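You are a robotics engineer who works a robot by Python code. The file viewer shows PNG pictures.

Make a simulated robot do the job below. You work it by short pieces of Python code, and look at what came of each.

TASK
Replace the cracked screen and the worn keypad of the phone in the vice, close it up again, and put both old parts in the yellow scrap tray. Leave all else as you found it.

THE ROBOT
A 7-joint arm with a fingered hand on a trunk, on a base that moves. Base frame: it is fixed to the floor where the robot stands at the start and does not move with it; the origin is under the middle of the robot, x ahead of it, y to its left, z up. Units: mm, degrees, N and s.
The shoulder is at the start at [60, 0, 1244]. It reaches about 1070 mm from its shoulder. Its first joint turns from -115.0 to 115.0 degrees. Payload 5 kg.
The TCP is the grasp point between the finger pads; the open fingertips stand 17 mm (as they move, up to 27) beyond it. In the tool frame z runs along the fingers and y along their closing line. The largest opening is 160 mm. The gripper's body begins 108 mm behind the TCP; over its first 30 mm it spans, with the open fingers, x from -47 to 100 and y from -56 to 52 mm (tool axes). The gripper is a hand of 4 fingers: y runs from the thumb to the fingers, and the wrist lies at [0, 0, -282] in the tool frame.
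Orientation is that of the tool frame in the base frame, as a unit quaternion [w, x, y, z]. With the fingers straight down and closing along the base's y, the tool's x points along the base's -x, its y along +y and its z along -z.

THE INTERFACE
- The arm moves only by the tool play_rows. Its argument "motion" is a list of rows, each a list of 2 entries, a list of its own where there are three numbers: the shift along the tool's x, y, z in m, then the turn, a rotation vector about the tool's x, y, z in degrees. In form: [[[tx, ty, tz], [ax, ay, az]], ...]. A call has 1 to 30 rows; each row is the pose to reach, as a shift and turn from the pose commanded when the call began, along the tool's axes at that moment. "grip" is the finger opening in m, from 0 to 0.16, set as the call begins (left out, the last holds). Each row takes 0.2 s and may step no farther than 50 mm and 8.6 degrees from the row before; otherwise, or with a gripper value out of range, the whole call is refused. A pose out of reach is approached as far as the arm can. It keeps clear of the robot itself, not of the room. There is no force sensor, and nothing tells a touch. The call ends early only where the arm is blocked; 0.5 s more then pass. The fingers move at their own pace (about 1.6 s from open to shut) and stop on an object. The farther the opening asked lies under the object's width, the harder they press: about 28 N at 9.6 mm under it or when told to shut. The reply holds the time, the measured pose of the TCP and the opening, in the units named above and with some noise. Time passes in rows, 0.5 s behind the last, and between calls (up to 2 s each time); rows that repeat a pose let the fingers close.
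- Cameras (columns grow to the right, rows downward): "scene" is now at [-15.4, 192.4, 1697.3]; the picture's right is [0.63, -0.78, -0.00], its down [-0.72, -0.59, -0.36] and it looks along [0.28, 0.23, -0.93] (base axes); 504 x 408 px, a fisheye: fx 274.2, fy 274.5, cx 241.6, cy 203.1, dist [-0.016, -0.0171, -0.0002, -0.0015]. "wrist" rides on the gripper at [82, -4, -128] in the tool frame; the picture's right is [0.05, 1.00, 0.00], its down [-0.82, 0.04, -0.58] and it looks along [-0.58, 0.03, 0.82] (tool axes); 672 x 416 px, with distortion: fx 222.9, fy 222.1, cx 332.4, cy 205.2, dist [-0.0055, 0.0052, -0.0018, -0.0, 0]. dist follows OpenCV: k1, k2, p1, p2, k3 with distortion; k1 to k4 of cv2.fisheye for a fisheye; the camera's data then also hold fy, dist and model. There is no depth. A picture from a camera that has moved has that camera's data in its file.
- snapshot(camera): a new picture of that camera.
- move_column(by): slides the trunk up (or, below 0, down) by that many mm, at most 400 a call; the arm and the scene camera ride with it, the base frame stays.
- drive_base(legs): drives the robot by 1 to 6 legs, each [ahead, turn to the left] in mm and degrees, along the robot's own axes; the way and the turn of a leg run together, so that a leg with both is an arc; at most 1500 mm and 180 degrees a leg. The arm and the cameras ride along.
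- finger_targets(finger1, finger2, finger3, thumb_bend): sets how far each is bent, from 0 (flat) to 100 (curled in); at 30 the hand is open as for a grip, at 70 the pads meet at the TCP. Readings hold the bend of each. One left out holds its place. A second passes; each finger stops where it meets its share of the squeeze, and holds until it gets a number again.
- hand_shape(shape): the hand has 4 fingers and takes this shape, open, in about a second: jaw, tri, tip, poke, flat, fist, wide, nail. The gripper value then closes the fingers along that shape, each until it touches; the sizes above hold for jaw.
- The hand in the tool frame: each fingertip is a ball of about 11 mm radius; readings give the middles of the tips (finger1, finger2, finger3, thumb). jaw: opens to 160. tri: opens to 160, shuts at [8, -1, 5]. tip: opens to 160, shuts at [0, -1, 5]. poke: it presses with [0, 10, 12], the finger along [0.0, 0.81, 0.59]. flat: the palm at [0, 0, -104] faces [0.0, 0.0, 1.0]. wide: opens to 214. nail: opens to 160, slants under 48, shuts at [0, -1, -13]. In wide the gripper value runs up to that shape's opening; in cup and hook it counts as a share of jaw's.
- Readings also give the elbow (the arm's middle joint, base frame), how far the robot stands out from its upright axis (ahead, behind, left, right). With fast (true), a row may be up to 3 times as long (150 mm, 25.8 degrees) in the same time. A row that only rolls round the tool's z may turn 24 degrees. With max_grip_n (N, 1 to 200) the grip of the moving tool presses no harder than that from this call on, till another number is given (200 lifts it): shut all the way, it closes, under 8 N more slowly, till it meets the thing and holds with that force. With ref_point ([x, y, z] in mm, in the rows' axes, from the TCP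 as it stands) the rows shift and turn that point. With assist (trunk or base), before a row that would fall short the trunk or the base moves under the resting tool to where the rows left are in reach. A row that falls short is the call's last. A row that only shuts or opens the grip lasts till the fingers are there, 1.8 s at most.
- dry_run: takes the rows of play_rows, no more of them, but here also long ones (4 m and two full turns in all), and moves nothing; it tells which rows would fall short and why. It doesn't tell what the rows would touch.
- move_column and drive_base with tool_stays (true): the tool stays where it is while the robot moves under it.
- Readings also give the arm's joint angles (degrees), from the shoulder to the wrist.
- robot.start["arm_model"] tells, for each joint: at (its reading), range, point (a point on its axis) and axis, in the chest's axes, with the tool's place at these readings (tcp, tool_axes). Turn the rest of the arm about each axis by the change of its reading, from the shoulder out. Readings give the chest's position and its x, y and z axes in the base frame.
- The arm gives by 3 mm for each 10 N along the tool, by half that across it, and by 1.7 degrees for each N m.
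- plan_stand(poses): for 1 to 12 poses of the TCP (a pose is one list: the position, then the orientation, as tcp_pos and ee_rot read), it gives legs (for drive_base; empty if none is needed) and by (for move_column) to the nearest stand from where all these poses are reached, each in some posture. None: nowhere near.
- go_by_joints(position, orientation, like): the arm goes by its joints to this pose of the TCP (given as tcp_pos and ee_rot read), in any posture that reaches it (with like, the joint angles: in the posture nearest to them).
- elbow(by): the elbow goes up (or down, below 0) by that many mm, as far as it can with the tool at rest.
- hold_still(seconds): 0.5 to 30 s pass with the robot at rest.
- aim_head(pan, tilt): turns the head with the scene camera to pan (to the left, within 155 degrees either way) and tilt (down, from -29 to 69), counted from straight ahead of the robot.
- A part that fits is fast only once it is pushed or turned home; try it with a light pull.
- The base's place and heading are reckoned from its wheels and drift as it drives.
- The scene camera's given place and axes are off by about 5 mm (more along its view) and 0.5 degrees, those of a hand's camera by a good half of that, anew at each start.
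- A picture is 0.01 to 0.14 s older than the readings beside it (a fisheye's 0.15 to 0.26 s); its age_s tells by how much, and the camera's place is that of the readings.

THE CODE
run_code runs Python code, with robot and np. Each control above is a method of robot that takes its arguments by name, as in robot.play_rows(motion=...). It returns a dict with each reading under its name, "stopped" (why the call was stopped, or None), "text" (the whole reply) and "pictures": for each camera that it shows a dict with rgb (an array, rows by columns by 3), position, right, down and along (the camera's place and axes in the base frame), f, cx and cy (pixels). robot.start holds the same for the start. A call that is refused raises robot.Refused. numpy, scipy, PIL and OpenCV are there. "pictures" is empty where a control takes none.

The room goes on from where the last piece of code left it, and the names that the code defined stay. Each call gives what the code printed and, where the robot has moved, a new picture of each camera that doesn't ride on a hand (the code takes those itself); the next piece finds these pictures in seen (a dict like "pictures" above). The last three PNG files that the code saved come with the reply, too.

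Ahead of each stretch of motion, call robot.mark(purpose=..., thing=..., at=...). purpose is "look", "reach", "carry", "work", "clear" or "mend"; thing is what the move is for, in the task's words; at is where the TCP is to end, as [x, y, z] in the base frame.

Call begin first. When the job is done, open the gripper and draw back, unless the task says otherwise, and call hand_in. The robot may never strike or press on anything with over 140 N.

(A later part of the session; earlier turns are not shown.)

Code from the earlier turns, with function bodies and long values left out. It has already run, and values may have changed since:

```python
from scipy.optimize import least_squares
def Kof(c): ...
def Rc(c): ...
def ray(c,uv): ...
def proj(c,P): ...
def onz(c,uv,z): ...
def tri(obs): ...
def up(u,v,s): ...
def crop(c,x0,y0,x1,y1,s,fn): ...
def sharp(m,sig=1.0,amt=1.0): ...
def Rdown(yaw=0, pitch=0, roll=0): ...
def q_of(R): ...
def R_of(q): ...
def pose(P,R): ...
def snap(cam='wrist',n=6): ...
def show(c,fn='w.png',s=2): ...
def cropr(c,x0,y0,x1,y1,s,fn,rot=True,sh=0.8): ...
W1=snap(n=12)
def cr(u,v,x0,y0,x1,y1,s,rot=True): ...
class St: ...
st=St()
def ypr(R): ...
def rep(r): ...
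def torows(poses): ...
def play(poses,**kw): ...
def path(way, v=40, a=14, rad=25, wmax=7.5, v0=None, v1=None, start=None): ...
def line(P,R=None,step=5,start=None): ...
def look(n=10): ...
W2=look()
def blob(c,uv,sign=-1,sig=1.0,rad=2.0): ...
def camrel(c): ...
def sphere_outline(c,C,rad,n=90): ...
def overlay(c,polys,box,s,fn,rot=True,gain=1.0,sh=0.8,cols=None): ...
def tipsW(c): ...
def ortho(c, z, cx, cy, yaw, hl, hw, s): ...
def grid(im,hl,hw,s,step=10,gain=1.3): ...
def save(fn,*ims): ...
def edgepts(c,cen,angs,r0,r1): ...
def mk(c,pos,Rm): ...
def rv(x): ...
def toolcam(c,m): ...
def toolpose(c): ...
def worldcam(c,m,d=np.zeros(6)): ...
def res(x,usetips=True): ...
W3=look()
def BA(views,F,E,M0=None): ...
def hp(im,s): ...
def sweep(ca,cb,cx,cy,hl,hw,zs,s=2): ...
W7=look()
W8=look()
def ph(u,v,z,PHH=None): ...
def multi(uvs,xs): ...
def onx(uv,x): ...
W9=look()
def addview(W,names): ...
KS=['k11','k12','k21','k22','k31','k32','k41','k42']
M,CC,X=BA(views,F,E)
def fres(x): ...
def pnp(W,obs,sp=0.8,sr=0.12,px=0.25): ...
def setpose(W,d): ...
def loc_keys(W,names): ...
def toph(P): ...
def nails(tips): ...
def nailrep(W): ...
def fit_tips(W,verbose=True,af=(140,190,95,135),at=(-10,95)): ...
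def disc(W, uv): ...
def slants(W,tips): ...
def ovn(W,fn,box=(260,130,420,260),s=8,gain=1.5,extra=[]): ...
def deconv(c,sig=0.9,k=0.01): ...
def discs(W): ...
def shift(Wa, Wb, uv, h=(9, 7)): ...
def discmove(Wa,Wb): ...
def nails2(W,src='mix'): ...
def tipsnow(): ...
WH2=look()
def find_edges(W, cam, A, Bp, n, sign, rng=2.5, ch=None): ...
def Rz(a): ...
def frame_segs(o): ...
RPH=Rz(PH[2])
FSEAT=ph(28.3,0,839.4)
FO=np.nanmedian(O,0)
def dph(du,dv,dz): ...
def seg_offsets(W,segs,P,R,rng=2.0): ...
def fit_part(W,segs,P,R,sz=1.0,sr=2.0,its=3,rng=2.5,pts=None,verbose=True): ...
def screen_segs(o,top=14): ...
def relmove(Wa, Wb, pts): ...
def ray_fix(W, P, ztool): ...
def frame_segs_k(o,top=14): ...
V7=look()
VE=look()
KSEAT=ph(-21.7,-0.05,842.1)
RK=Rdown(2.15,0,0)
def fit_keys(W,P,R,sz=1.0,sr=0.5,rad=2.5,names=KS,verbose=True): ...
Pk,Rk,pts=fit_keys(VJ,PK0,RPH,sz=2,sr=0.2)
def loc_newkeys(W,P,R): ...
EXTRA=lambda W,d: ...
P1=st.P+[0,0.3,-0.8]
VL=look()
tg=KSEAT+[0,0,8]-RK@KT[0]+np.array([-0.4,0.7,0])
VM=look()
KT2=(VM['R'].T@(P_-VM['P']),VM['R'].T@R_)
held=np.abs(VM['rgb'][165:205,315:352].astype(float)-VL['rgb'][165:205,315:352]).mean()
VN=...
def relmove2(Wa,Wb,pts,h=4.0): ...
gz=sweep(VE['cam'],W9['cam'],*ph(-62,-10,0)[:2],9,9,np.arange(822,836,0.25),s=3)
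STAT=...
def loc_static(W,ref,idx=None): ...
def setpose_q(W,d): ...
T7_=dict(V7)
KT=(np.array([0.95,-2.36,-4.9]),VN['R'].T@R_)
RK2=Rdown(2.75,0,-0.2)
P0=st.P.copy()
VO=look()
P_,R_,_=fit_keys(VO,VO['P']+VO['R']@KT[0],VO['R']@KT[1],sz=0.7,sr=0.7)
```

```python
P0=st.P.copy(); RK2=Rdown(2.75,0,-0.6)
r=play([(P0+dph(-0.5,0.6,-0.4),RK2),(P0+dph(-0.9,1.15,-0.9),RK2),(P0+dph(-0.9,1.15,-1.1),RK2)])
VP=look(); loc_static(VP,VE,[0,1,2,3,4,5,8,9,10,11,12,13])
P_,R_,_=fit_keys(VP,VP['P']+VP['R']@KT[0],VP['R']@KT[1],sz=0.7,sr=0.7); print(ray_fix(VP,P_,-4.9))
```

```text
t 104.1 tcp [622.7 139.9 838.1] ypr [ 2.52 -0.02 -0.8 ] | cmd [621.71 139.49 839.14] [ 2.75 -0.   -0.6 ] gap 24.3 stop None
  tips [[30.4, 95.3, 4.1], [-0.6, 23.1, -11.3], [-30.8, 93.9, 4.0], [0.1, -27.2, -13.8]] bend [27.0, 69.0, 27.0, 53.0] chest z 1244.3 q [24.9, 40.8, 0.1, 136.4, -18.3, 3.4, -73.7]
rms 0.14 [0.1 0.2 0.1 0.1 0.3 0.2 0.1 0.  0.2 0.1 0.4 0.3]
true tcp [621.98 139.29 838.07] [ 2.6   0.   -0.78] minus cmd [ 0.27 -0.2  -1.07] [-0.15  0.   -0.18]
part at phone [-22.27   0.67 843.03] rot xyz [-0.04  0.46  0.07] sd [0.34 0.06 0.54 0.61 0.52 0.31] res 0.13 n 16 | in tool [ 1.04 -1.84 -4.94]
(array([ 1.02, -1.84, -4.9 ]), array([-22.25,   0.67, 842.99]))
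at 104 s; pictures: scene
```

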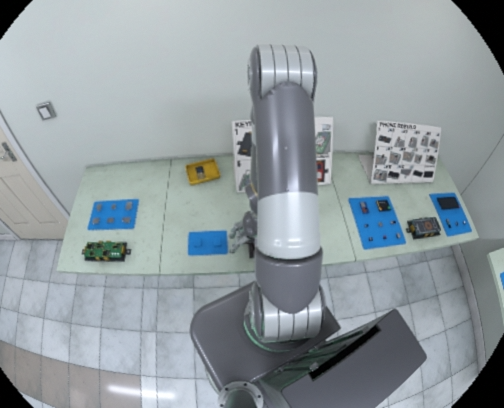

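```python
overlay(VP,[],(270,130,410,270),8,'b.png',gain=1.2)
P0=st.P.copy()
r=play([(P0+dph(0.2,-0.45,0),RK2),(P0+dph(0.25,-0.5,-0.7),RK2),(P0+dph(0.25,-0.5,-1.6),RK2),(P0+dph(0.25,-0.5,-2.4),RK2)])
VQ=look(); loc_static(VQ,VE,[0,1,2,3,4,5,8,9,10,11,12,13])
P_,R_,_=fit_keys(VQ,KSEAT,RPH,sz=0.7,sr=1); print(ray_fix(VQ,P_,VQ['P'][2]-842.1))
overlay(VQ,[],(270,130,410,270),8,'a.png',gain=1.2)
```

```text
t 105.3 tcp [622.1 138.7 838.1] ypr [ 2.52 -0.02 -0.8 ] | cmd [621.98 139.   836.74] [ 2.75 -0.   -0.6 ] gap 24.5 stop None
  tips [[30.4, 95.3, 4.1], [-0.6, 23.1, -11.3], [-30.8, 93.9, 4.0], [-0.5, -26.0, -13.5]] bend [27.0, 69.0, 27.0, 53.0] chest z 1244.4 q [24.9, 41.1, 0.1, 136.2, -18.3, 3.2, -73.7]
rms 0.19 [0.1 0.2 0.  0.2 0.3 0.5 0.4 0.3 0.2 0.1 0.4 0.2]
true tcp [622.38 138.95 836.98] [ 2.55  0.01 -0.79] minus cmd [ 0.4  -0.05  0.24] [-0.2   0.01 -0.19]
part at phone [-21.87   0.45 842.06] rot xyz [-0.16  0.36  0.09] sd [0.36 0.06 0.57 0.75 0.62 0.32] res 0.11 n 16 | in tool [ 1.03 -1.71 -5.06]
(array([ 1.07, -1.71, -5.12]), array([-21.91,   0.45, 842.12]))
at 105 s; pictures: scene, b.png, a.png
```

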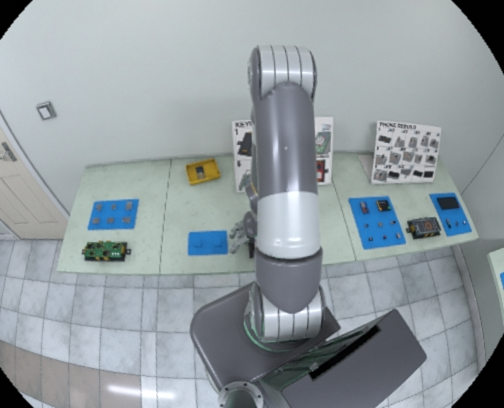

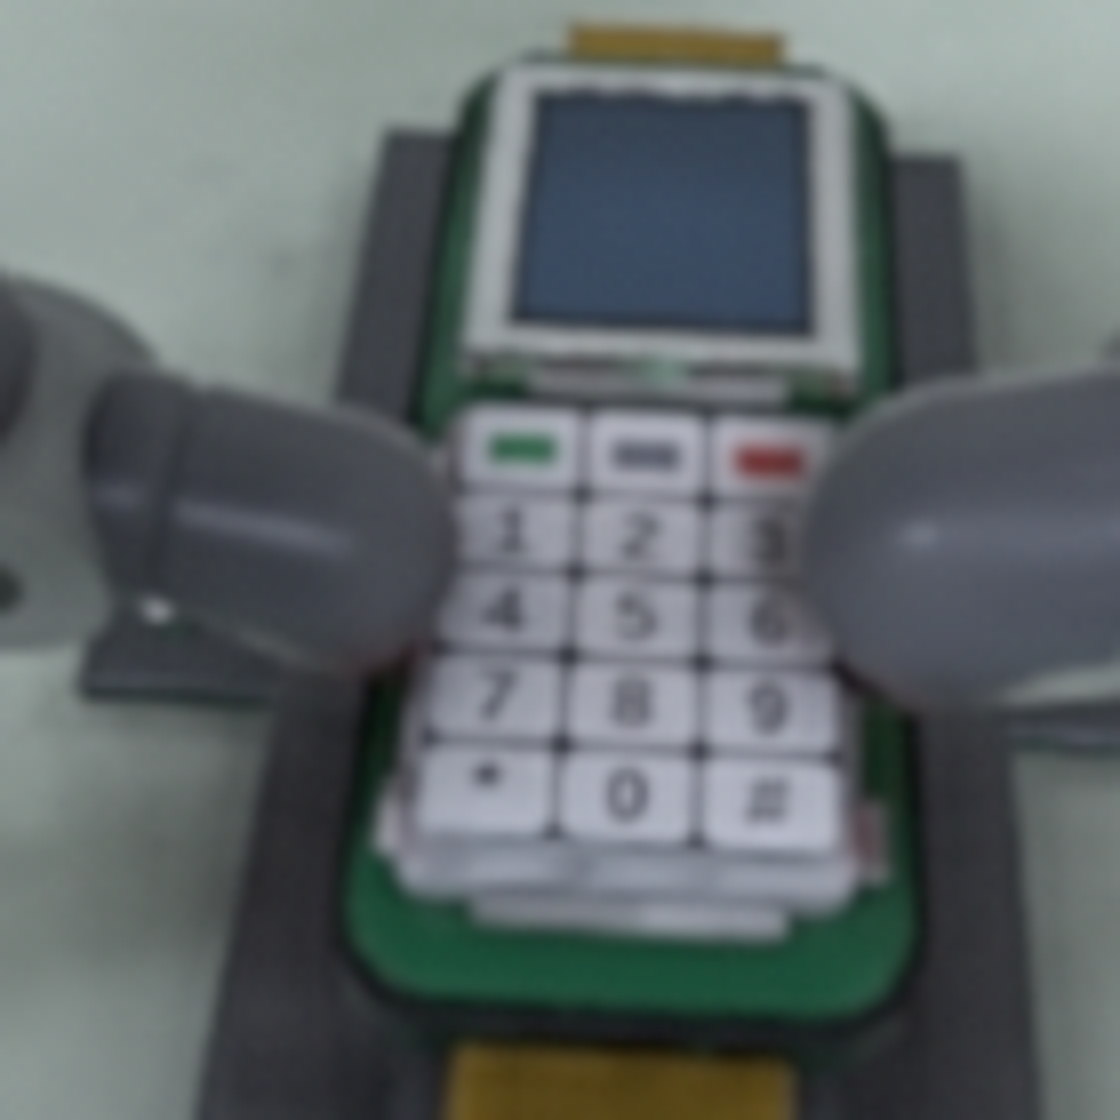

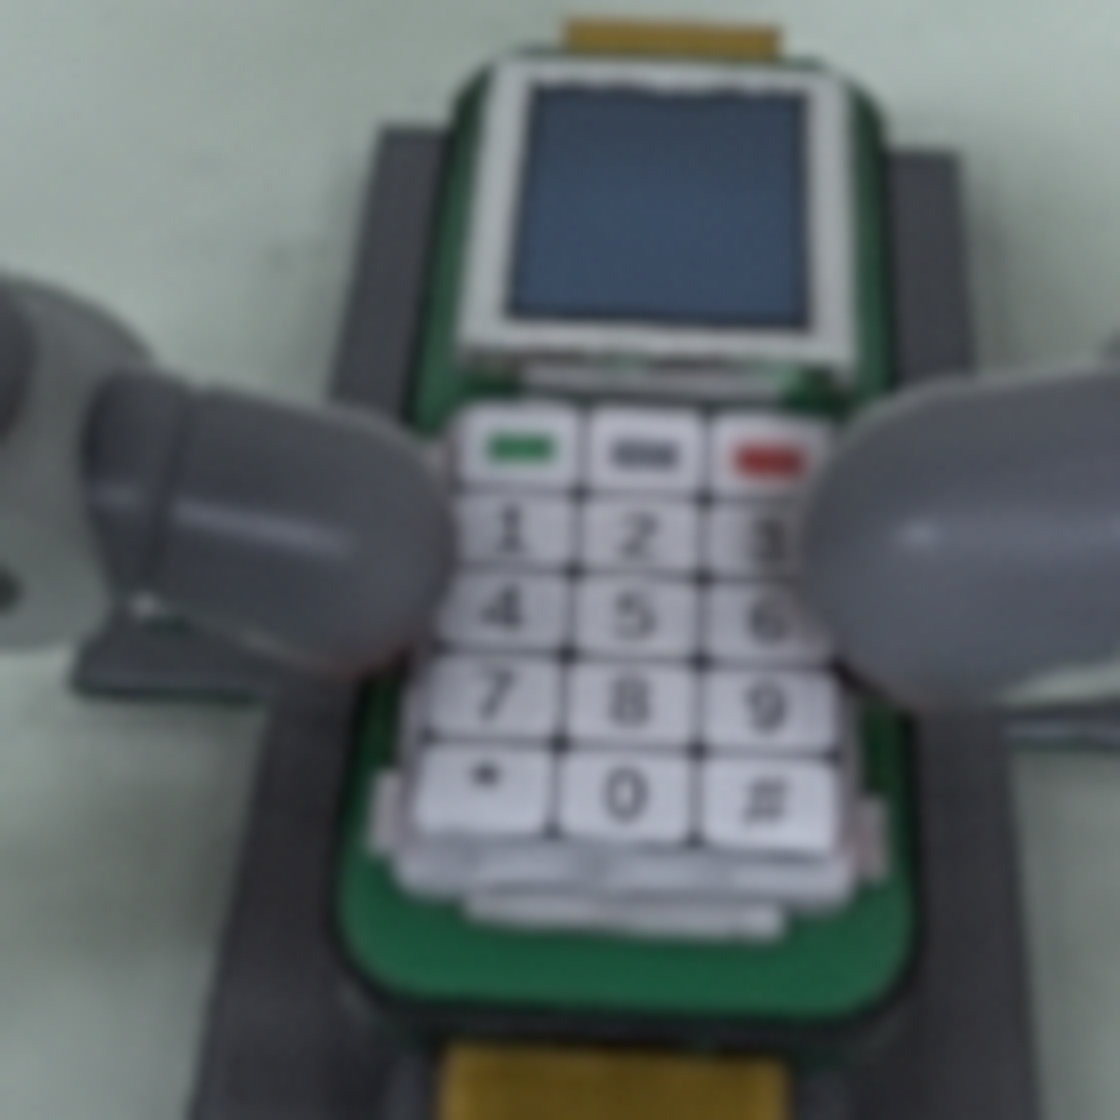

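```python
P0=st.P.copy()
robot.mark(purpose='work',thing='new keypad',at=list(P0+dph(0,-0.5,-0.5)))
r=play([(P0+dph(0.1,-0.5,0.2),RK2),(P0+dph(0.15,-0.55,-0.5),RK2),(P0+dph(0.15,-0.55,-1.8),RK2),(P0+dph(0.15,-0.55,-3.0),RK2)])
VR=look(); loc_static(VR,VE,[0,1,2,3,4,5,8,9,10,11,12,13])
P_,R_,_=fit_keys(VR,KSEAT,RPH,sz=0.7,sr=1); print(ray_fix(VR,P_,VR['P'][2]-842.1))
overlay(VR,[],(270,130,410,270),8,'a.png',gain=1.2)
```

```text
t 106.6 tcp [621.2 138.2 836.1] ypr [ 2.64 -0.02 -0.8 ] | cmd [622.16 138.46 833.74] [ 2.75 -0.   -0.6 ] gap 25.7 stop None
  tips [[30.2, 96.1, 3.9], [0.1, 23.1, -12.3], [-30.5, 95.8, 4.1], [-0.2, -25.6, -14.5]] bend [26.0, 69.0, 26.0, 53.0] chest z 1244.3 q [25.0, 41.4, 0.0, 136.2, -18.4, 3.0, -73.7]
rms 0.17 [0.3 0.1 0.  0.1 0.2 0.2 0.4 0.2 0.2 0.2 0.5 0.1]
true tcp [622.33 138.24 835.49] [ 2.66  0.03 -0.77] minus cmd [ 0.17 -0.22  1.76] [-0.09  0.03 -0.17]
part at phone [-21.86  -0.17 842.12] rot xyz [-0.26  0.65 -0.26] sd [0.37 0.06 0.58 0.77 0.66 0.32] res 0.11 n 16 | in tool [ 0.93 -1.63 -6.61]
(array([ 0.93, -1.63, -6.61]), array([-21.86,  -0.17, 842.12]))
at 107 s; pictures: scene, a.png
```

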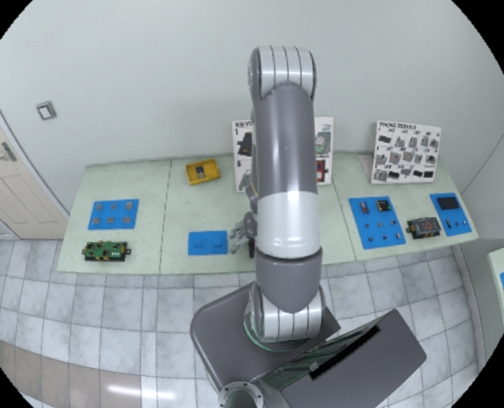

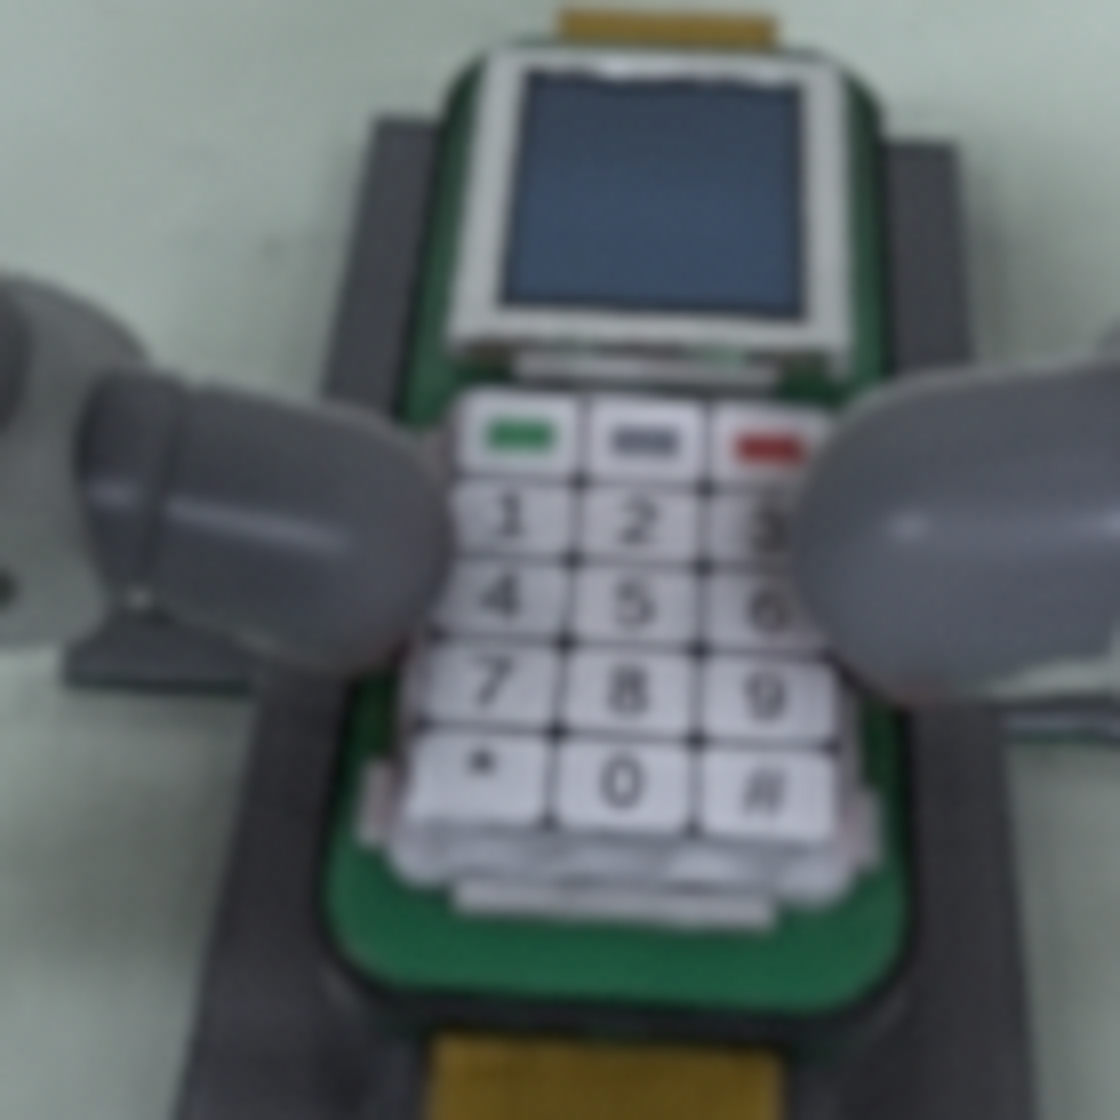

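```python
P0=st.P.copy()
robot.mark(purpose='clear',thing='new keypad',at=list(P0+[0,0,26]))
r=play([(P0+[0,0,1.2],RK2)]*2,grip=0.0335)
r=play(path([(P0+[0,0,26],RK2)],v=10,a=3,v1=5))
VS=look(); loc_static(VS,VE)
P_,R_,_=fit_keys(VS,KSEAT,RPH,sz=1,sr=1); fit_part(VS,frame_segs(FO),FSEAT,RPH)
overlay(VS,[],(275,105,400,250),8,'a.png',gain=1.1)
```

```text
t 107.5 tcp [622.  138.5 833.9] ypr [ 2.63 -0.13 -0.8 ] | cmd [622.16 138.46 834.94] [ 2.75 -0.   -0.6 ] gap 31.2 stop None
  tips [[30.2, 96.1, 3.9], [-0.5, 25.9, -12.3], [-30.5, 95.8, 4.1], [0.3, -27.8, -16.0]] bend [26.0, 67.0, 26.0, 51.0] chest z 1244.3 q [24.7, 41.5, -0.1, 136.1, -18.3, 2.9, -73.6]
t 109.0 tcp [623.6 136.4 860.2] ypr [ 2.64 -0.02 -0.8 ] | cmd [622.16 138.46 859.74] [ 2.75 -0.   -0.6 ] gap 33.8 stop None
  tips [[29.6, 123.9, -14.8], [0.1, 27.3, -10.6], [-30.0, 124.6, -14.0], [-0.5, -30.2, -13.8]] bend [2.0, 66.0, 2.0, 52.0] chest z 1244.3 q [26.6, 37.0, 1.6, 137.4, -19.5, 6.7, -74.9]
rms 0.15 [0.1 0.1 0.1 0.  0.1 0.3 0.2 0.3 0.1 0.5 0.2 0.  0.1 0.3]
true tcp [622.79 137.7  859.8 ] [ 2.67  0.03 -0.68] minus cmd [ 0.64 -0.75  0.07] [-0.08  0.03 -0.08]
part at phone [-21.78  -0.25 841.91] rot xyz [-0.39 -0.18  0.02] sd [0.41 0.07 0.77 0.87 0.71 0.33] res 0.08 n 16 | in tool [ 1.31 -0.86 17.91]
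part at phone [ 28.32   0.21 839.08] rot xyz [0.43 0.09 0.44] sd [0.33 0.05 0.39 0.58 0.27 0.27] res 0.11 n 93 | in tool [-48.79  -0.69  20.76]
at 109 s; pictures: scene, a.png
```

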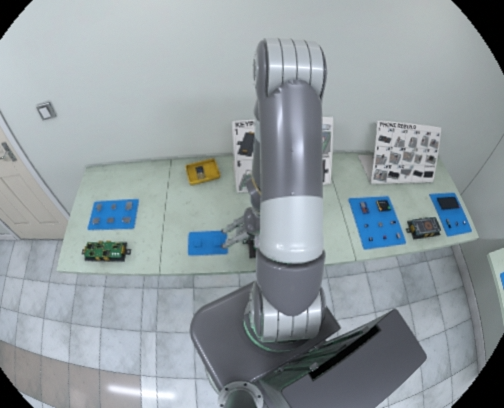

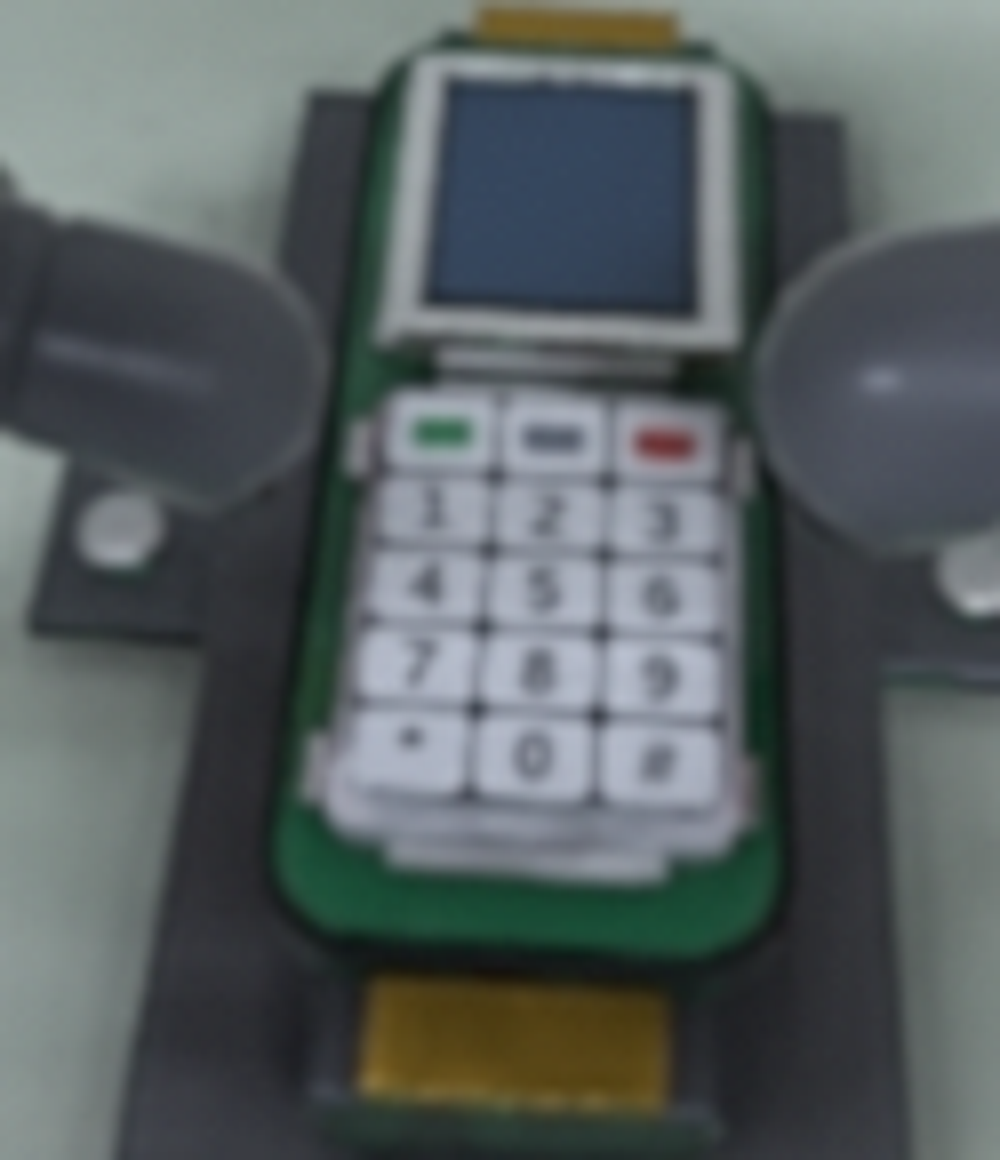

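```python
RED=(1,-0.6,-0.4)
def cover_segs(o):
    Un,Uf,Vl,Vr,wn,wf,wl,wr,kn,kf,kl,kr=o
    return [((Un,-12,0),(Un,12,0),-1,RED),((Uf,-12,0),(Uf,12,0),1,RED),((-44,Vl,0),(42,Vl,0),-1,RED),((-44,Vr,0),(42,Vr,0),1,RED),
            ((wn,-11,0),(wn,11,0),1,RED),((wf,-11,0),(wf,11,0),-1,RED),((16,wl,0),(41,wl,0),1,RED),((16,wr,0),(41,wr,0),-1,RED),
            ((kn,-13,0),(kn,13,0),1,RED),((kf,-13,0),(kf,13,0),-1,RED),((-39,kl,0),(-5,kl,0),1,RED),((-39,kr,0),(-5,kr,0),-1,RED)]
CSEAT=ph(0,0,840.8)
W2['cam']=CC[1];W3['cam']=CC[2];W1['cam']=CC[0]
for W in (W2,W3): loc_keys(W,KS+['crack'])
o0=[-55.8,56.2,24,-24,12.7,45,14,-14,-43.2,-0.5,16.7,-16.7]
O=np.array([seg_offsets(W,cover_segs(o0),CSEAT,RPH) for W in (W2,W3)]); print(O)
loc_keys(W7,KS); loc_keys(W8,KS+['crack'])
PC0=np.array([649.5,-10.8,807.5])
for W in (W7,W8,W9,WH2):
    Pc,Rc_=fit_part(W,cover_segs(O[1]),PC0,RPH,sz=2,sr=0.2); print(Pc, seg_offsets(W,cover_segs(O[1]),Pc,Rc_))
overlay(W7,W7['polys'] if False else [],(270,80,400,250),6,'a.png')
```

```text
rms 0.07
true tcp [642.27 134.91 893.09] [ 2.37  0.22 -0.21] minus cmd [ 1.27 -0.09 -1.91] [-0.03  0.22 -0.21]
rms 0.07
true tcp [643.75 138.29 844.39] [ 2.35  0.01 -0.04] minus cmd [ 1.35  0.29 -1.11] [ 0.1   0.01 -0.04]
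[[-55.08  57.42  24.2  -24.42  12.99  45.14  13.9  -14.29 -43.38  -0.21  16.94 -17.07]
 [-55.2   56.55  24.11 -24.23  12.8   44.87  13.93 -14.15 -43.25  -0.22  16.92 -16.95]]
rms 0.1
true tcp [648.79 -10.87 818.51] [ 2.39 -0.03  0.03] minus cmd [ 0.79 -0.87  1.01] [ 0.14 -0.03  0.03]
rms 0.09
true tcp [666.37  72.49 885.87] [ 2.34  0.01 -0.06] minus cmd [2.37 0.49 0.87] [ 0.09  0.01 -0.06]
part at phone [  -0.44 -149.14  806.84] rot xyz [ 0.   -0.56 -0.05] sd [0.05 0.03 0.12 0.19 0.12 0.06] res 0.19 n 216 | in tool [-0.04 -0.48 11.67]
[648.85 -11.34 806.84] [-55.21  56.75  24.   -24.12  12.79  44.88  14.48 -14.53 -43.18  -0.51  17.13 -17.19]
part at phone [  -0.59 -149.17  806.81] rot xyz [-1.24 -0.67  0.2 ] sd [0.07 0.12 0.33 0.32 0.3  0.13] res 0.12 n 216 | in tool [ 21.09 -82.99  79.14]
[648.7  -11.37 806.81] [-55.01  56.62  24.2  -24.22  12.82  44.99  13.94 -14.37 -43.32  -0.5   16.57 -17.  ]
part at phone [  -0.41 -149.69  806.58] rot xyz [-0.13 -0.95  0.83] sd [0.05 0.15 0.19 0.11 0.19 0.14] res 0.11 n 216 | in tool [  28.44 -147.99   60.56]
[648.9  -11.89 806.58] [-55.08  56.56  24.08 -24.41  12.79  45.09  14.04 -14.35 -43.39  -0.44  16.77 -16.88]
part at phone [  -0.5  -149.81  806.76] rot xyz [ 0.17 -0.75  0.77] sd [0.05 0.15 0.17 0.09 0.16 0.14] res 0.16 n 216 | in tool [  28.96 -150.01   41.26]
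[648.81 -12.01 806.76] [-55.07  56.6   24.03 -24.56  12.94  45.06  14.2  -14.33 -43.45  -0.45  16.85 -16.68]
at 109 s; pictures: a.png
```

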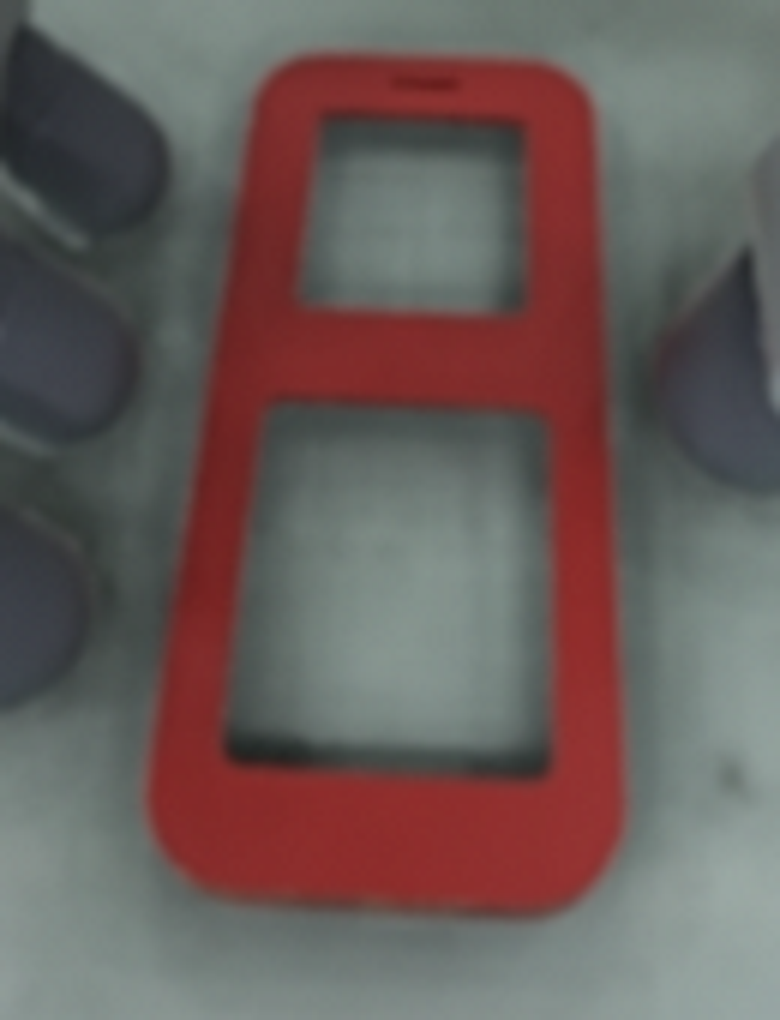

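```python
CO=O[1]; PCB=np.array([648.8,-11.3,806.8]); RC=Rdown(2.15,0,0)
robot.mark(purpose='reach',thing='front cover of the phone',at=[648,-10,816.5])
r=play(path([(st.P+[2,-6,20],None),((647.6,-10,876),RC)],v=34,a=11,rad=25,v0=6))
r=robot.hand_shape(shape='jaw'); rep(r)
r=play(path([((647.6,-10,826),RC)],v=9,a=4,v1=3),grip=0.06)
VT=look(); setpose(VT,np.zeros(6)); Pc,Rc_=fit_part(VT,cover_segs(CO),PCB,RPH,sz=2,sr=0.2); print(Pc)
overlay(VT,VT['polys'],(230,70,450,290),5,'a.png',gain=1.3)
```

```text
t 111.0 tcp [647.9 -10.3 877.2] ypr [ 2.18 -0.    0.  ] | cmd [647.6 -10.  876. ] [ 2.15 -0.    0.  ] gap 33.8 stop None
  tips [[29.6, 123.9, -14.8], [0.1, 27.3, -10.6], [-29.9, 124.8, -14.7], [-0.5, -30.2, -13.8]] bend [2.0, 66.0, 1.0, 52.0] chest z 1243.7 q [55.9, 36.8, 8.7, 130.0, -25.8, 16.7, -97.3]
t 111.9 tcp [647.7 -10.  877.3] ypr [ 2.29 -0.   -0.11] | cmd [647.6 -10.  876. ] [ 2.15 -0.    0.  ] gap 158.8 stop None
  tips [[30.2, 90.6, 6.2], [0.6, 86.1, 7.1], [-29.4, 91.6, 6.2], [-0.2, -89.0, 5.5]] bend [29.0, 32.0, 29.0, 32.0] chest z 1243.7 q [55.6, 36.7, 8.5, 130.1, -25.8, 16.6, -97.1]
t 113.8 tcp [649.  -11.3 827.3] ypr [ 2.18 -0.   -0.11] | cmd [647.6 -10.  826. ] [ 2.15 -0.    0.  ] gap 65.0 stop None
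  tips [[29.9, 40.9, 6.3], [0.0, 41.5, 6.8], [-30.0, 42.1, 7.2], [-0.3, -46.4, 3.6]] bend [55.0, 54.0, 54.0, 53.0] chest z 1243.7 q [52.2, 44.5, 4.7, 127.4, -25.9, 10.1, -93.4]
true tcp [648.63 -11.09 827.14] [ 2.16 -0.07 -0.16] minus cmd [ 1.03 -1.09  1.14] [ 0.01 -0.07 -0.16]
part at phone [  -0.49 -149.84  807.06] rot xyz [ 0.01 -0.65 -0.1 ] sd [0.06 0.03 0.13 0.19 0.13 0.06] res 0.19 n 216 | in tool [-0.19 -0.9  20.08]
[648.83 -12.03 807.06]
at 114 s; pictures: scene, a.png
```

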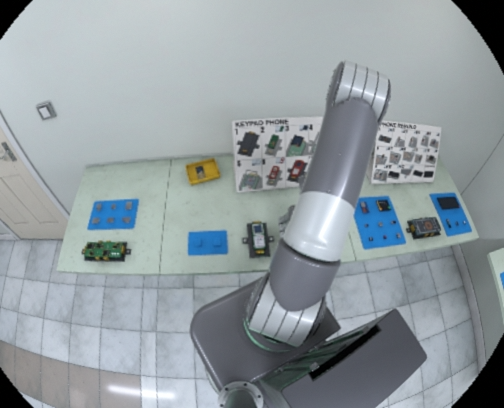

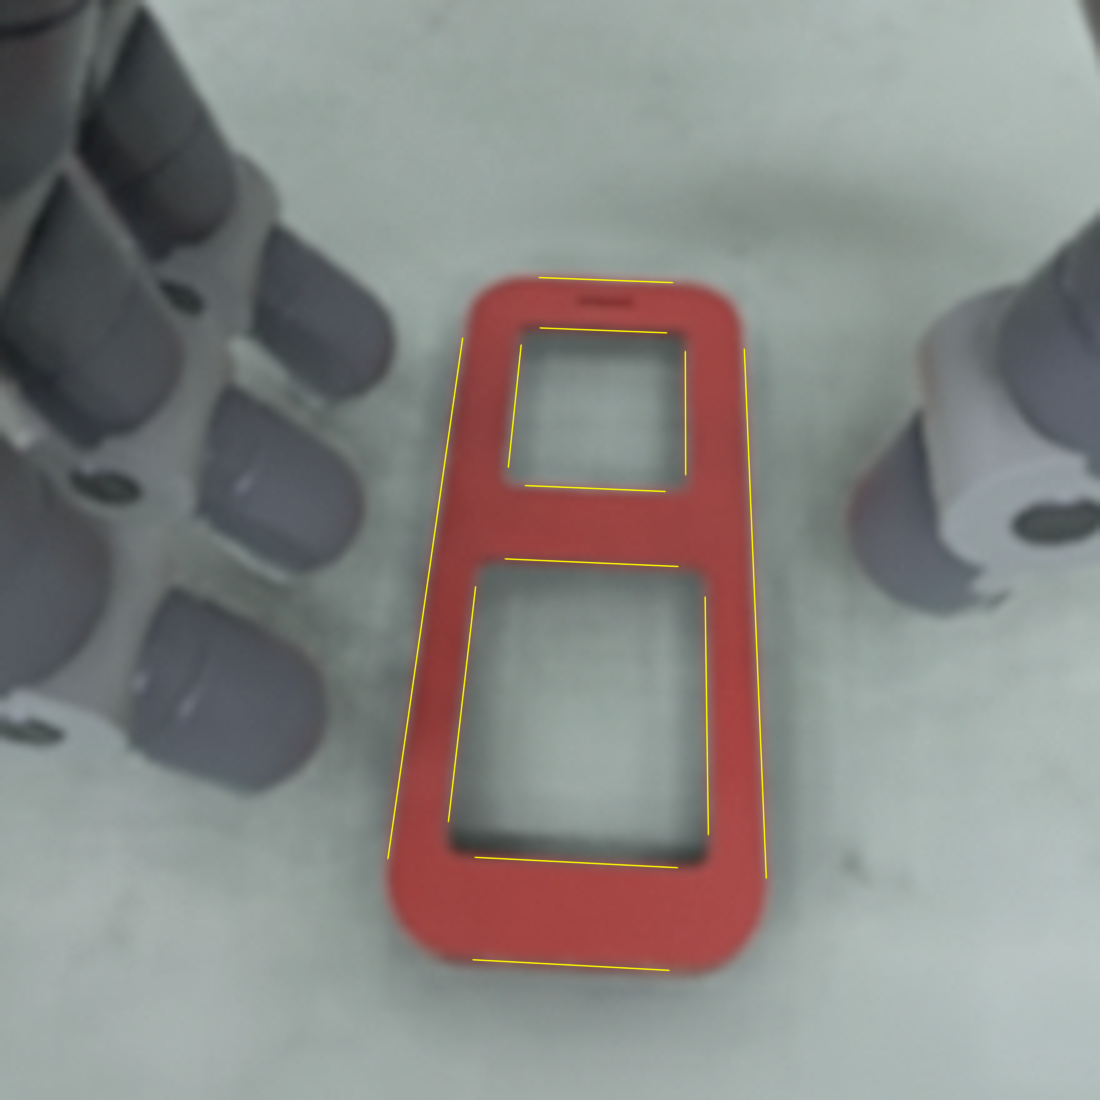

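```python
P0=st.P.copy()
r=play([(P0+[0,0,z],st.R) for z in (-3.5,-7,-9.5,-11,-11.7)],grip=0.056)
VU=look(); setpose(VU,np.zeros(6)); Pc,Rc_=fit_part(VU,cover_segs(CO),Pc,RPH,sz=2,sr=0.2)
r=play([(st.P,st.R)],grip=0.0,max_grip_n=12)
VV=look(); setpose(VV,np.zeros(6)); Pc,Rc_=fit_part(VV,cover_segs(CO),Pc,RPH,sz=2,sr=1)
overlay(VV,VV['polys'],(230,70,450,290),5,'a.png',gain=1.3)
```

```text
t 115.2 tcp [648.2 -11.  818.4] ypr [ 2.29 -0.11  0.12] | cmd [647.6 -10.  814.3] [ 2.15 -0.    0.  ] gap 56.9 stop None
  tips [[30.6, 39.0, 6.0], [-0.4, 39.0, 6.4], [-30.2, 38.4, 5.7], [0.3, -40.4, 3.8]] bend [56.0, 56.0, 56.0, 56.0] chest z 1242.8 q [52.1, 45.9, 4.4, 126.8, -26.0, 9.4, -93.1]
true tcp [648.53 -10.85 818.05] [ 2.25 -0.14  0.04] minus cmd [ 0.93 -0.85  3.75] [ 0.1  -0.14  0.04]
part at phone [   0.26 -149.11  806.62] rot xyz [-0.02 -0.53 -0.04] sd [0.06 0.03 0.12 0.19 0.12 0.06] res 0.19 n 216 | in tool [-1.02 -0.47 11.42]
t 115.9 tcp [648.4 -10.9 818.5] ypr [2.18 0.   0.11] | cmd [647.6 -10.  814.3] [ 2.15 -0.    0.  ] gap 46.9 stop None
  tips [[30.6, 34.9, 6.0], [0.9, 32.9, 5.5], [-29.6, 33.9, 5.4], [-0.2, -37.0, 4.0]] bend [58.0, 59.0, 58.0, 58.0] chest z 1242.7 q [52.3, 45.8, 4.5, 126.9, -26.0, 9.2, -93.1]
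true tcp [648.17 -11.08 819.02] [2.19 0.02 0.09] minus cmd [ 0.57 -1.08  4.72] [0.04 0.02 0.09]
part at phone [  -0.37 -149.35  807.52] rot xyz [-0.63 -0.54 -0.06] sd [0.06 0.04 0.12 0.46 0.11 0.06] res 0.19 n 216 | in tool [-0.73 -0.51 11.5 ]
at 116 s; pictures: scene, a.png
```

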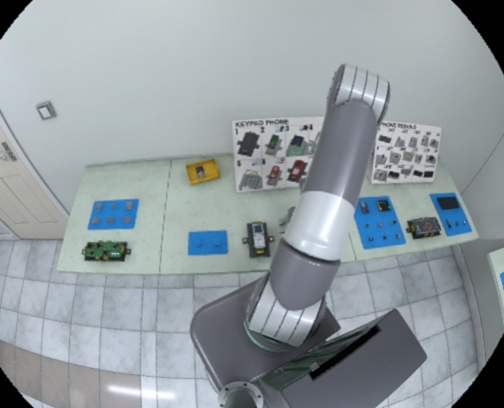

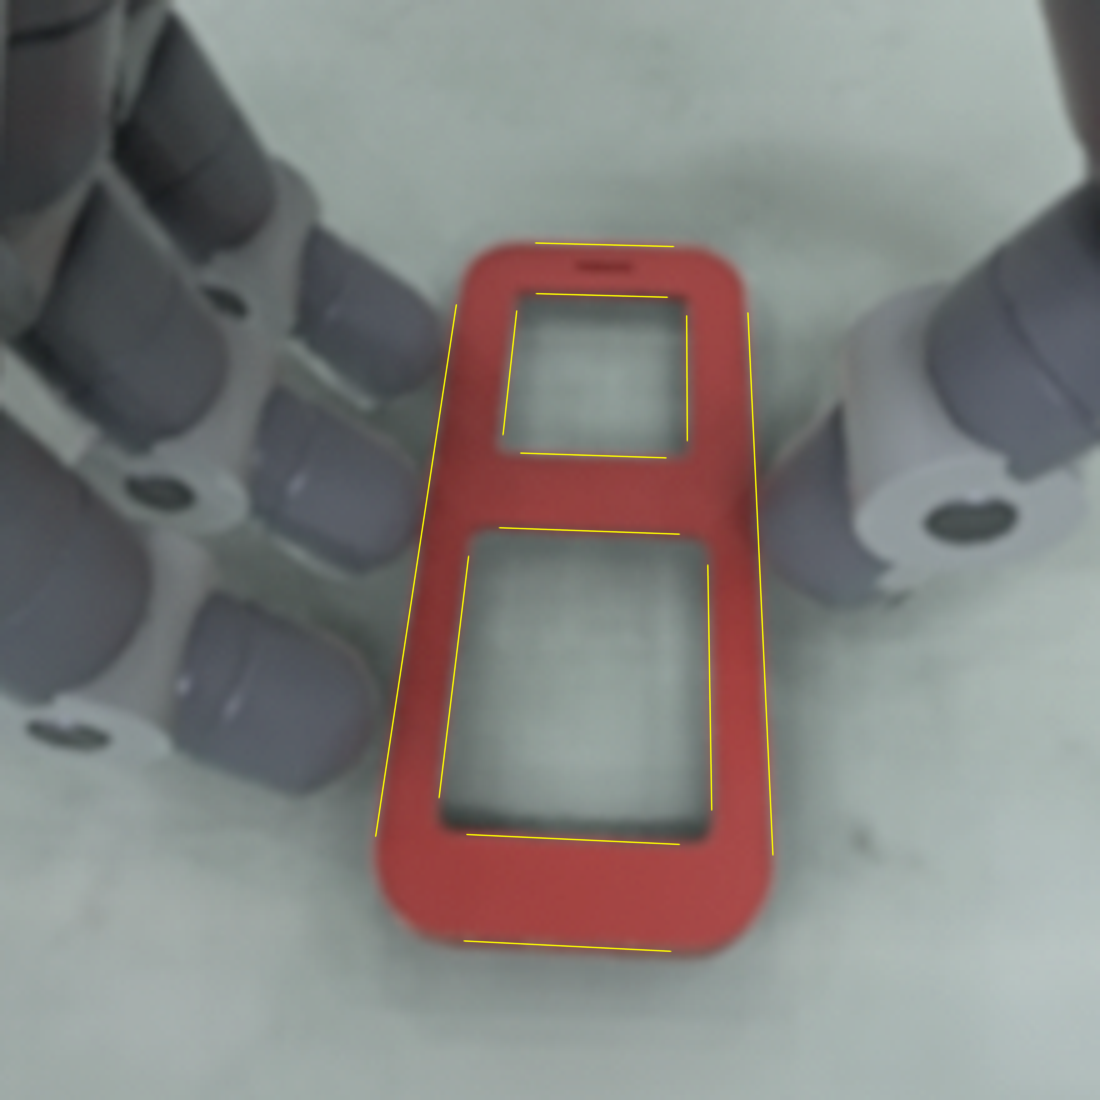

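```python
import inspect
print(st.P, st.R)
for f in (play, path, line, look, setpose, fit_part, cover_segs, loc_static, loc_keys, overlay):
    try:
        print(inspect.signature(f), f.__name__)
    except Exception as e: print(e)
W=look(); setpose(W,np.zeros(6)); show(W,'w.png')
print(W['P'],W['R'])
print(CO)
```

```text
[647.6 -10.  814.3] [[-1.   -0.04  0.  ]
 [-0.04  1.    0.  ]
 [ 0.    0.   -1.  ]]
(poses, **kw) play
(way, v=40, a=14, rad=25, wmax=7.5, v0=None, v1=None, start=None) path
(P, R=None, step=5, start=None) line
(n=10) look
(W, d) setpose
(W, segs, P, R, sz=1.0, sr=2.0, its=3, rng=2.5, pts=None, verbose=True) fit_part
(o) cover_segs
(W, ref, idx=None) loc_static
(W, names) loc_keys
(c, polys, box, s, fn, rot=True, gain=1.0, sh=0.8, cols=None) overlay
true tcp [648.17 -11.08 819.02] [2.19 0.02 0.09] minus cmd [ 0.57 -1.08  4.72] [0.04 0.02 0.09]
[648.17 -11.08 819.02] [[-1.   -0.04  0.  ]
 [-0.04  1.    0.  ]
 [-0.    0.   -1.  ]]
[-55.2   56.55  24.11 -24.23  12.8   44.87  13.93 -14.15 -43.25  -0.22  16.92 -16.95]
at 116 s; pictures: w.png
```

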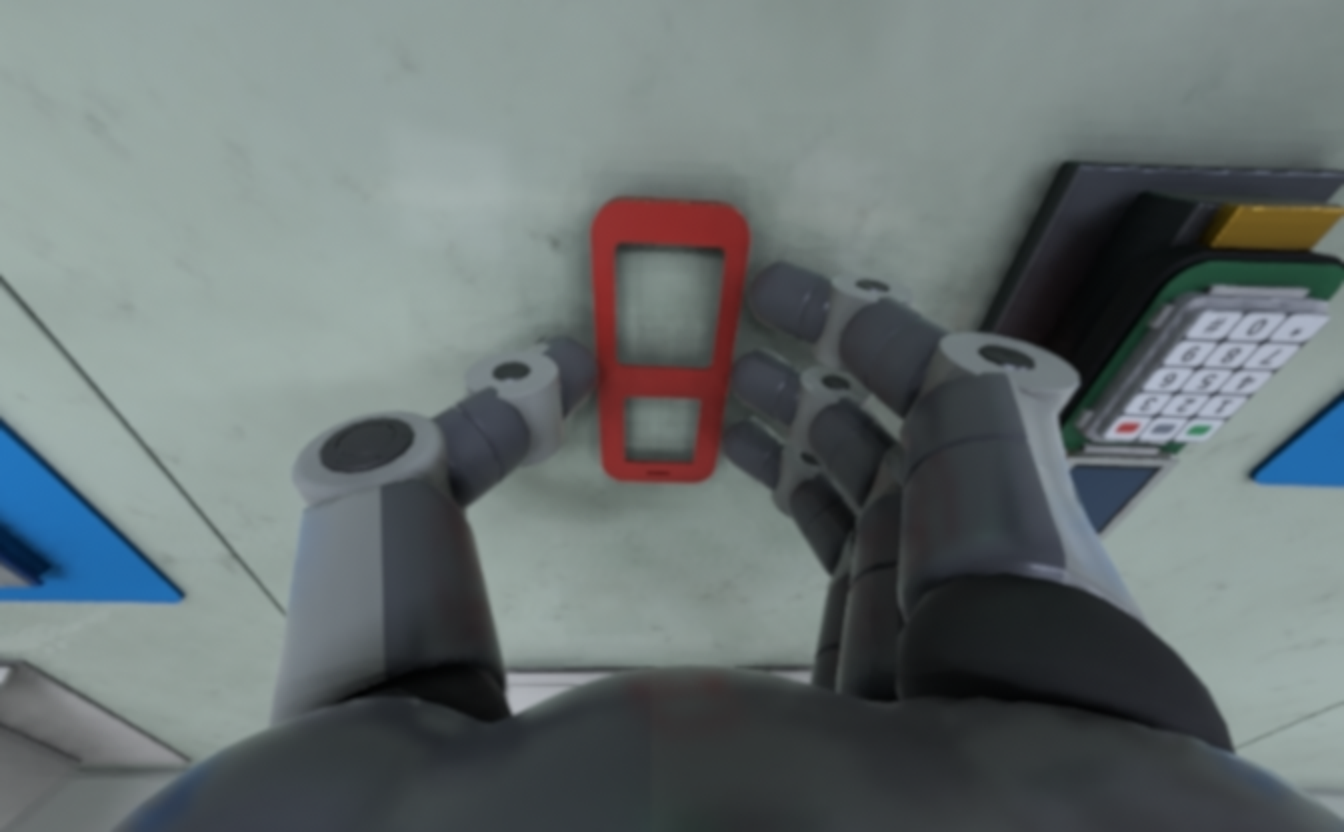

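```python
robot.mark(purpose='reach',thing='front cover',at=[647.6,-10,817.6])
P=st.P+np.array([0,0,3.3])
r=play([(st.P+np.array([0,0,1.7]),st.R),(P,st.R),(P,st.R),(P,st.R)],grip=0.0,max_grip_n=12)
W=look(); setpose(W,np.zeros(6))
f=fit_part(W,cover_segs(CO),Pc,Rc_)
overlay(W,W['polys'],(230,70,450,290),5,'o.png')
```

```text
t 117.0 tcp [648.7 -11.5 818.8] ypr [ 2.29  0.11 -0.  ] | cmd [647.6 -10.  817.6] [ 2.15 -0.    0.  ] gap 40.7 stop None
  tips [[30.4, 30.1, 5.9], [0.0, 31.1, 5.9], [-30.0, 31.1, 6.2], [-0.1, -33.0, 4.0]] bend [60.0, 60.0, 60.0, 60.0] chest z 1242.7 q [52.0, 45.7, 4.3, 127.0, -26.0, 9.0, -93.0]
true tcp [648.47 -11.61 819.33] [ 2.27  0.11 -0.04] minus cmd [ 0.87 -1.61  1.73] [ 0.12  0.11 -0.04]
part at phone [  -0.1  -150.18  807.41] rot xyz [-0.49 -0.69 -0.13] sd [0.06 0.04 0.14 0.48 0.13 0.07] res 0.2 n 195 | in tool [-0.7  -0.77 11.92]
at 117 s; pictures: scene, o.png
```

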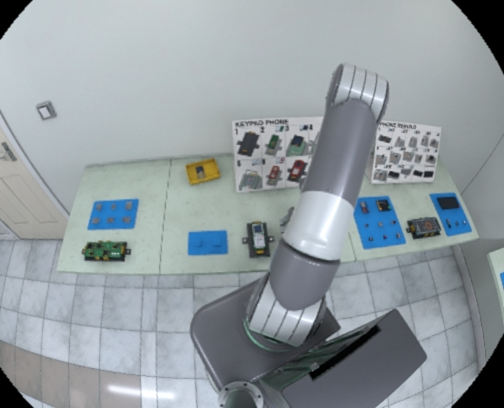

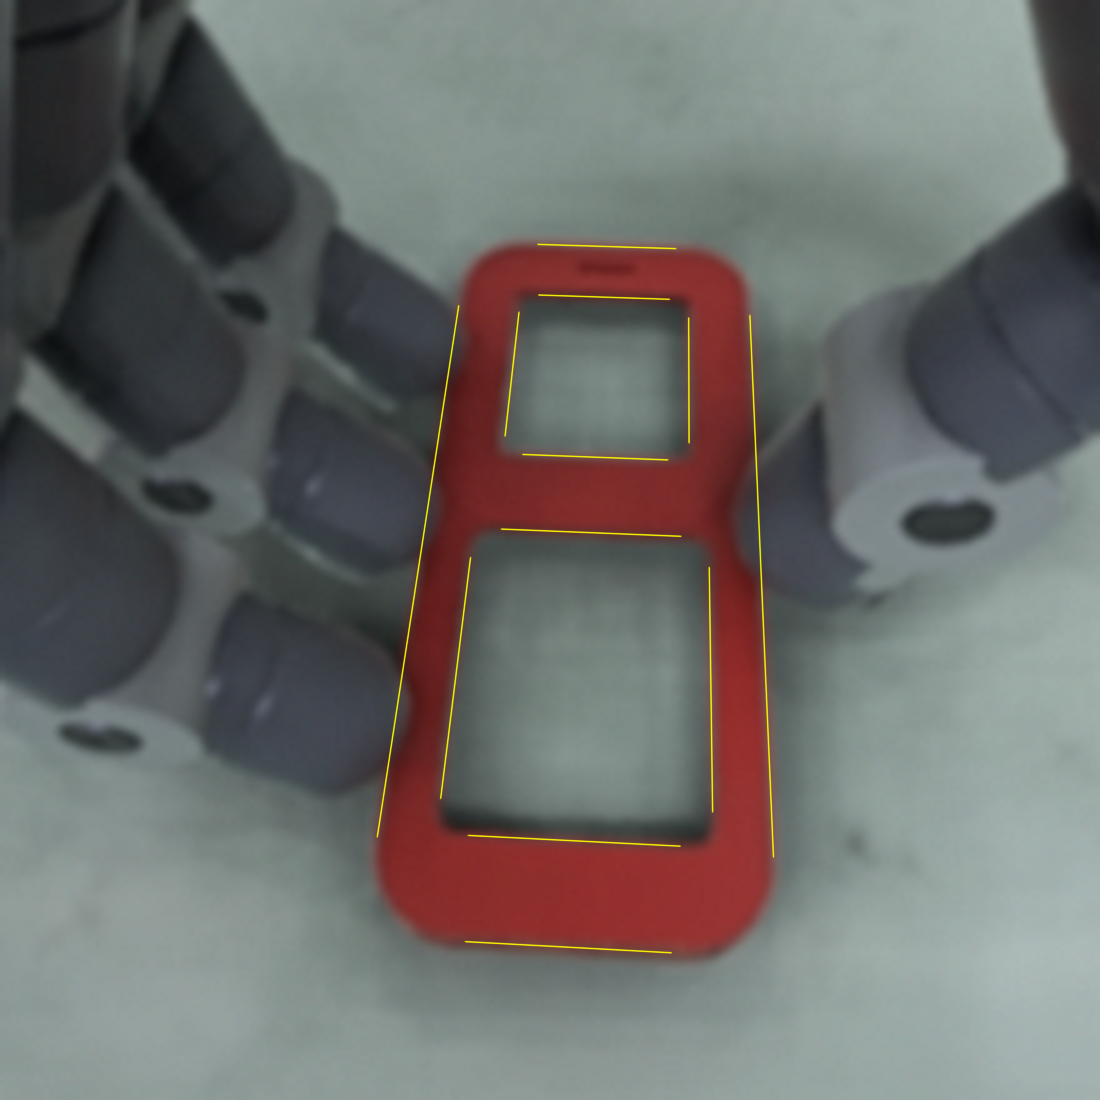

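```python
robot.mark(purpose='carry',thing='front cover',at=[643.5,137.5,858])
P0=st.P.copy()
r=play([(P0+np.array([0,0,d]),st.R) for d in (1.5,3,5,8)])
W=look(); setpose(W,np.zeros(6))
f=fit_part(W,cover_segs(CO),W['P']+W['R']@np.array([-0.7,-0.8,11.9]),Rc_)
overlay(W,W['polys'],(230,70,450,290),5,'o.png')
```

```text
t 118.3 tcp [649.7  -9.9 826.2] ypr [ 2.18 -0.   -0.11] | cmd [647.6 -10.  825.6] [ 2.15 -0.    0.  ] gap 33.8 stop None
  tips [[31.0, 26.9, 5.2], [0.2, 26.6, 5.5], [-30.0, 26.2, 6.5], [-0.4, -26.5, 3.1]] bend [62.0, 62.0, 62.0, 62.0] chest z 1242.7 q [52.1, 44.7, 4.6, 127.4, -26.1, 9.9, -93.1]
true tcp [649.32 -10.51 825.38] [ 2.21 -0.03 -0.08] minus cmd [ 1.72 -0.51 -0.22] [ 0.06 -0.03 -0.08]
part at phone [   0.48 -151.82  808.12] rot xyz [ 4.61 -1.96 -0.26] sd [0.09 0.08 0.54 1.53 0.65 0.12] res 0.22 n 115 | in tool [-0.43 -3.47 17.26]
at 118 s; pictures: scene, o.png
```

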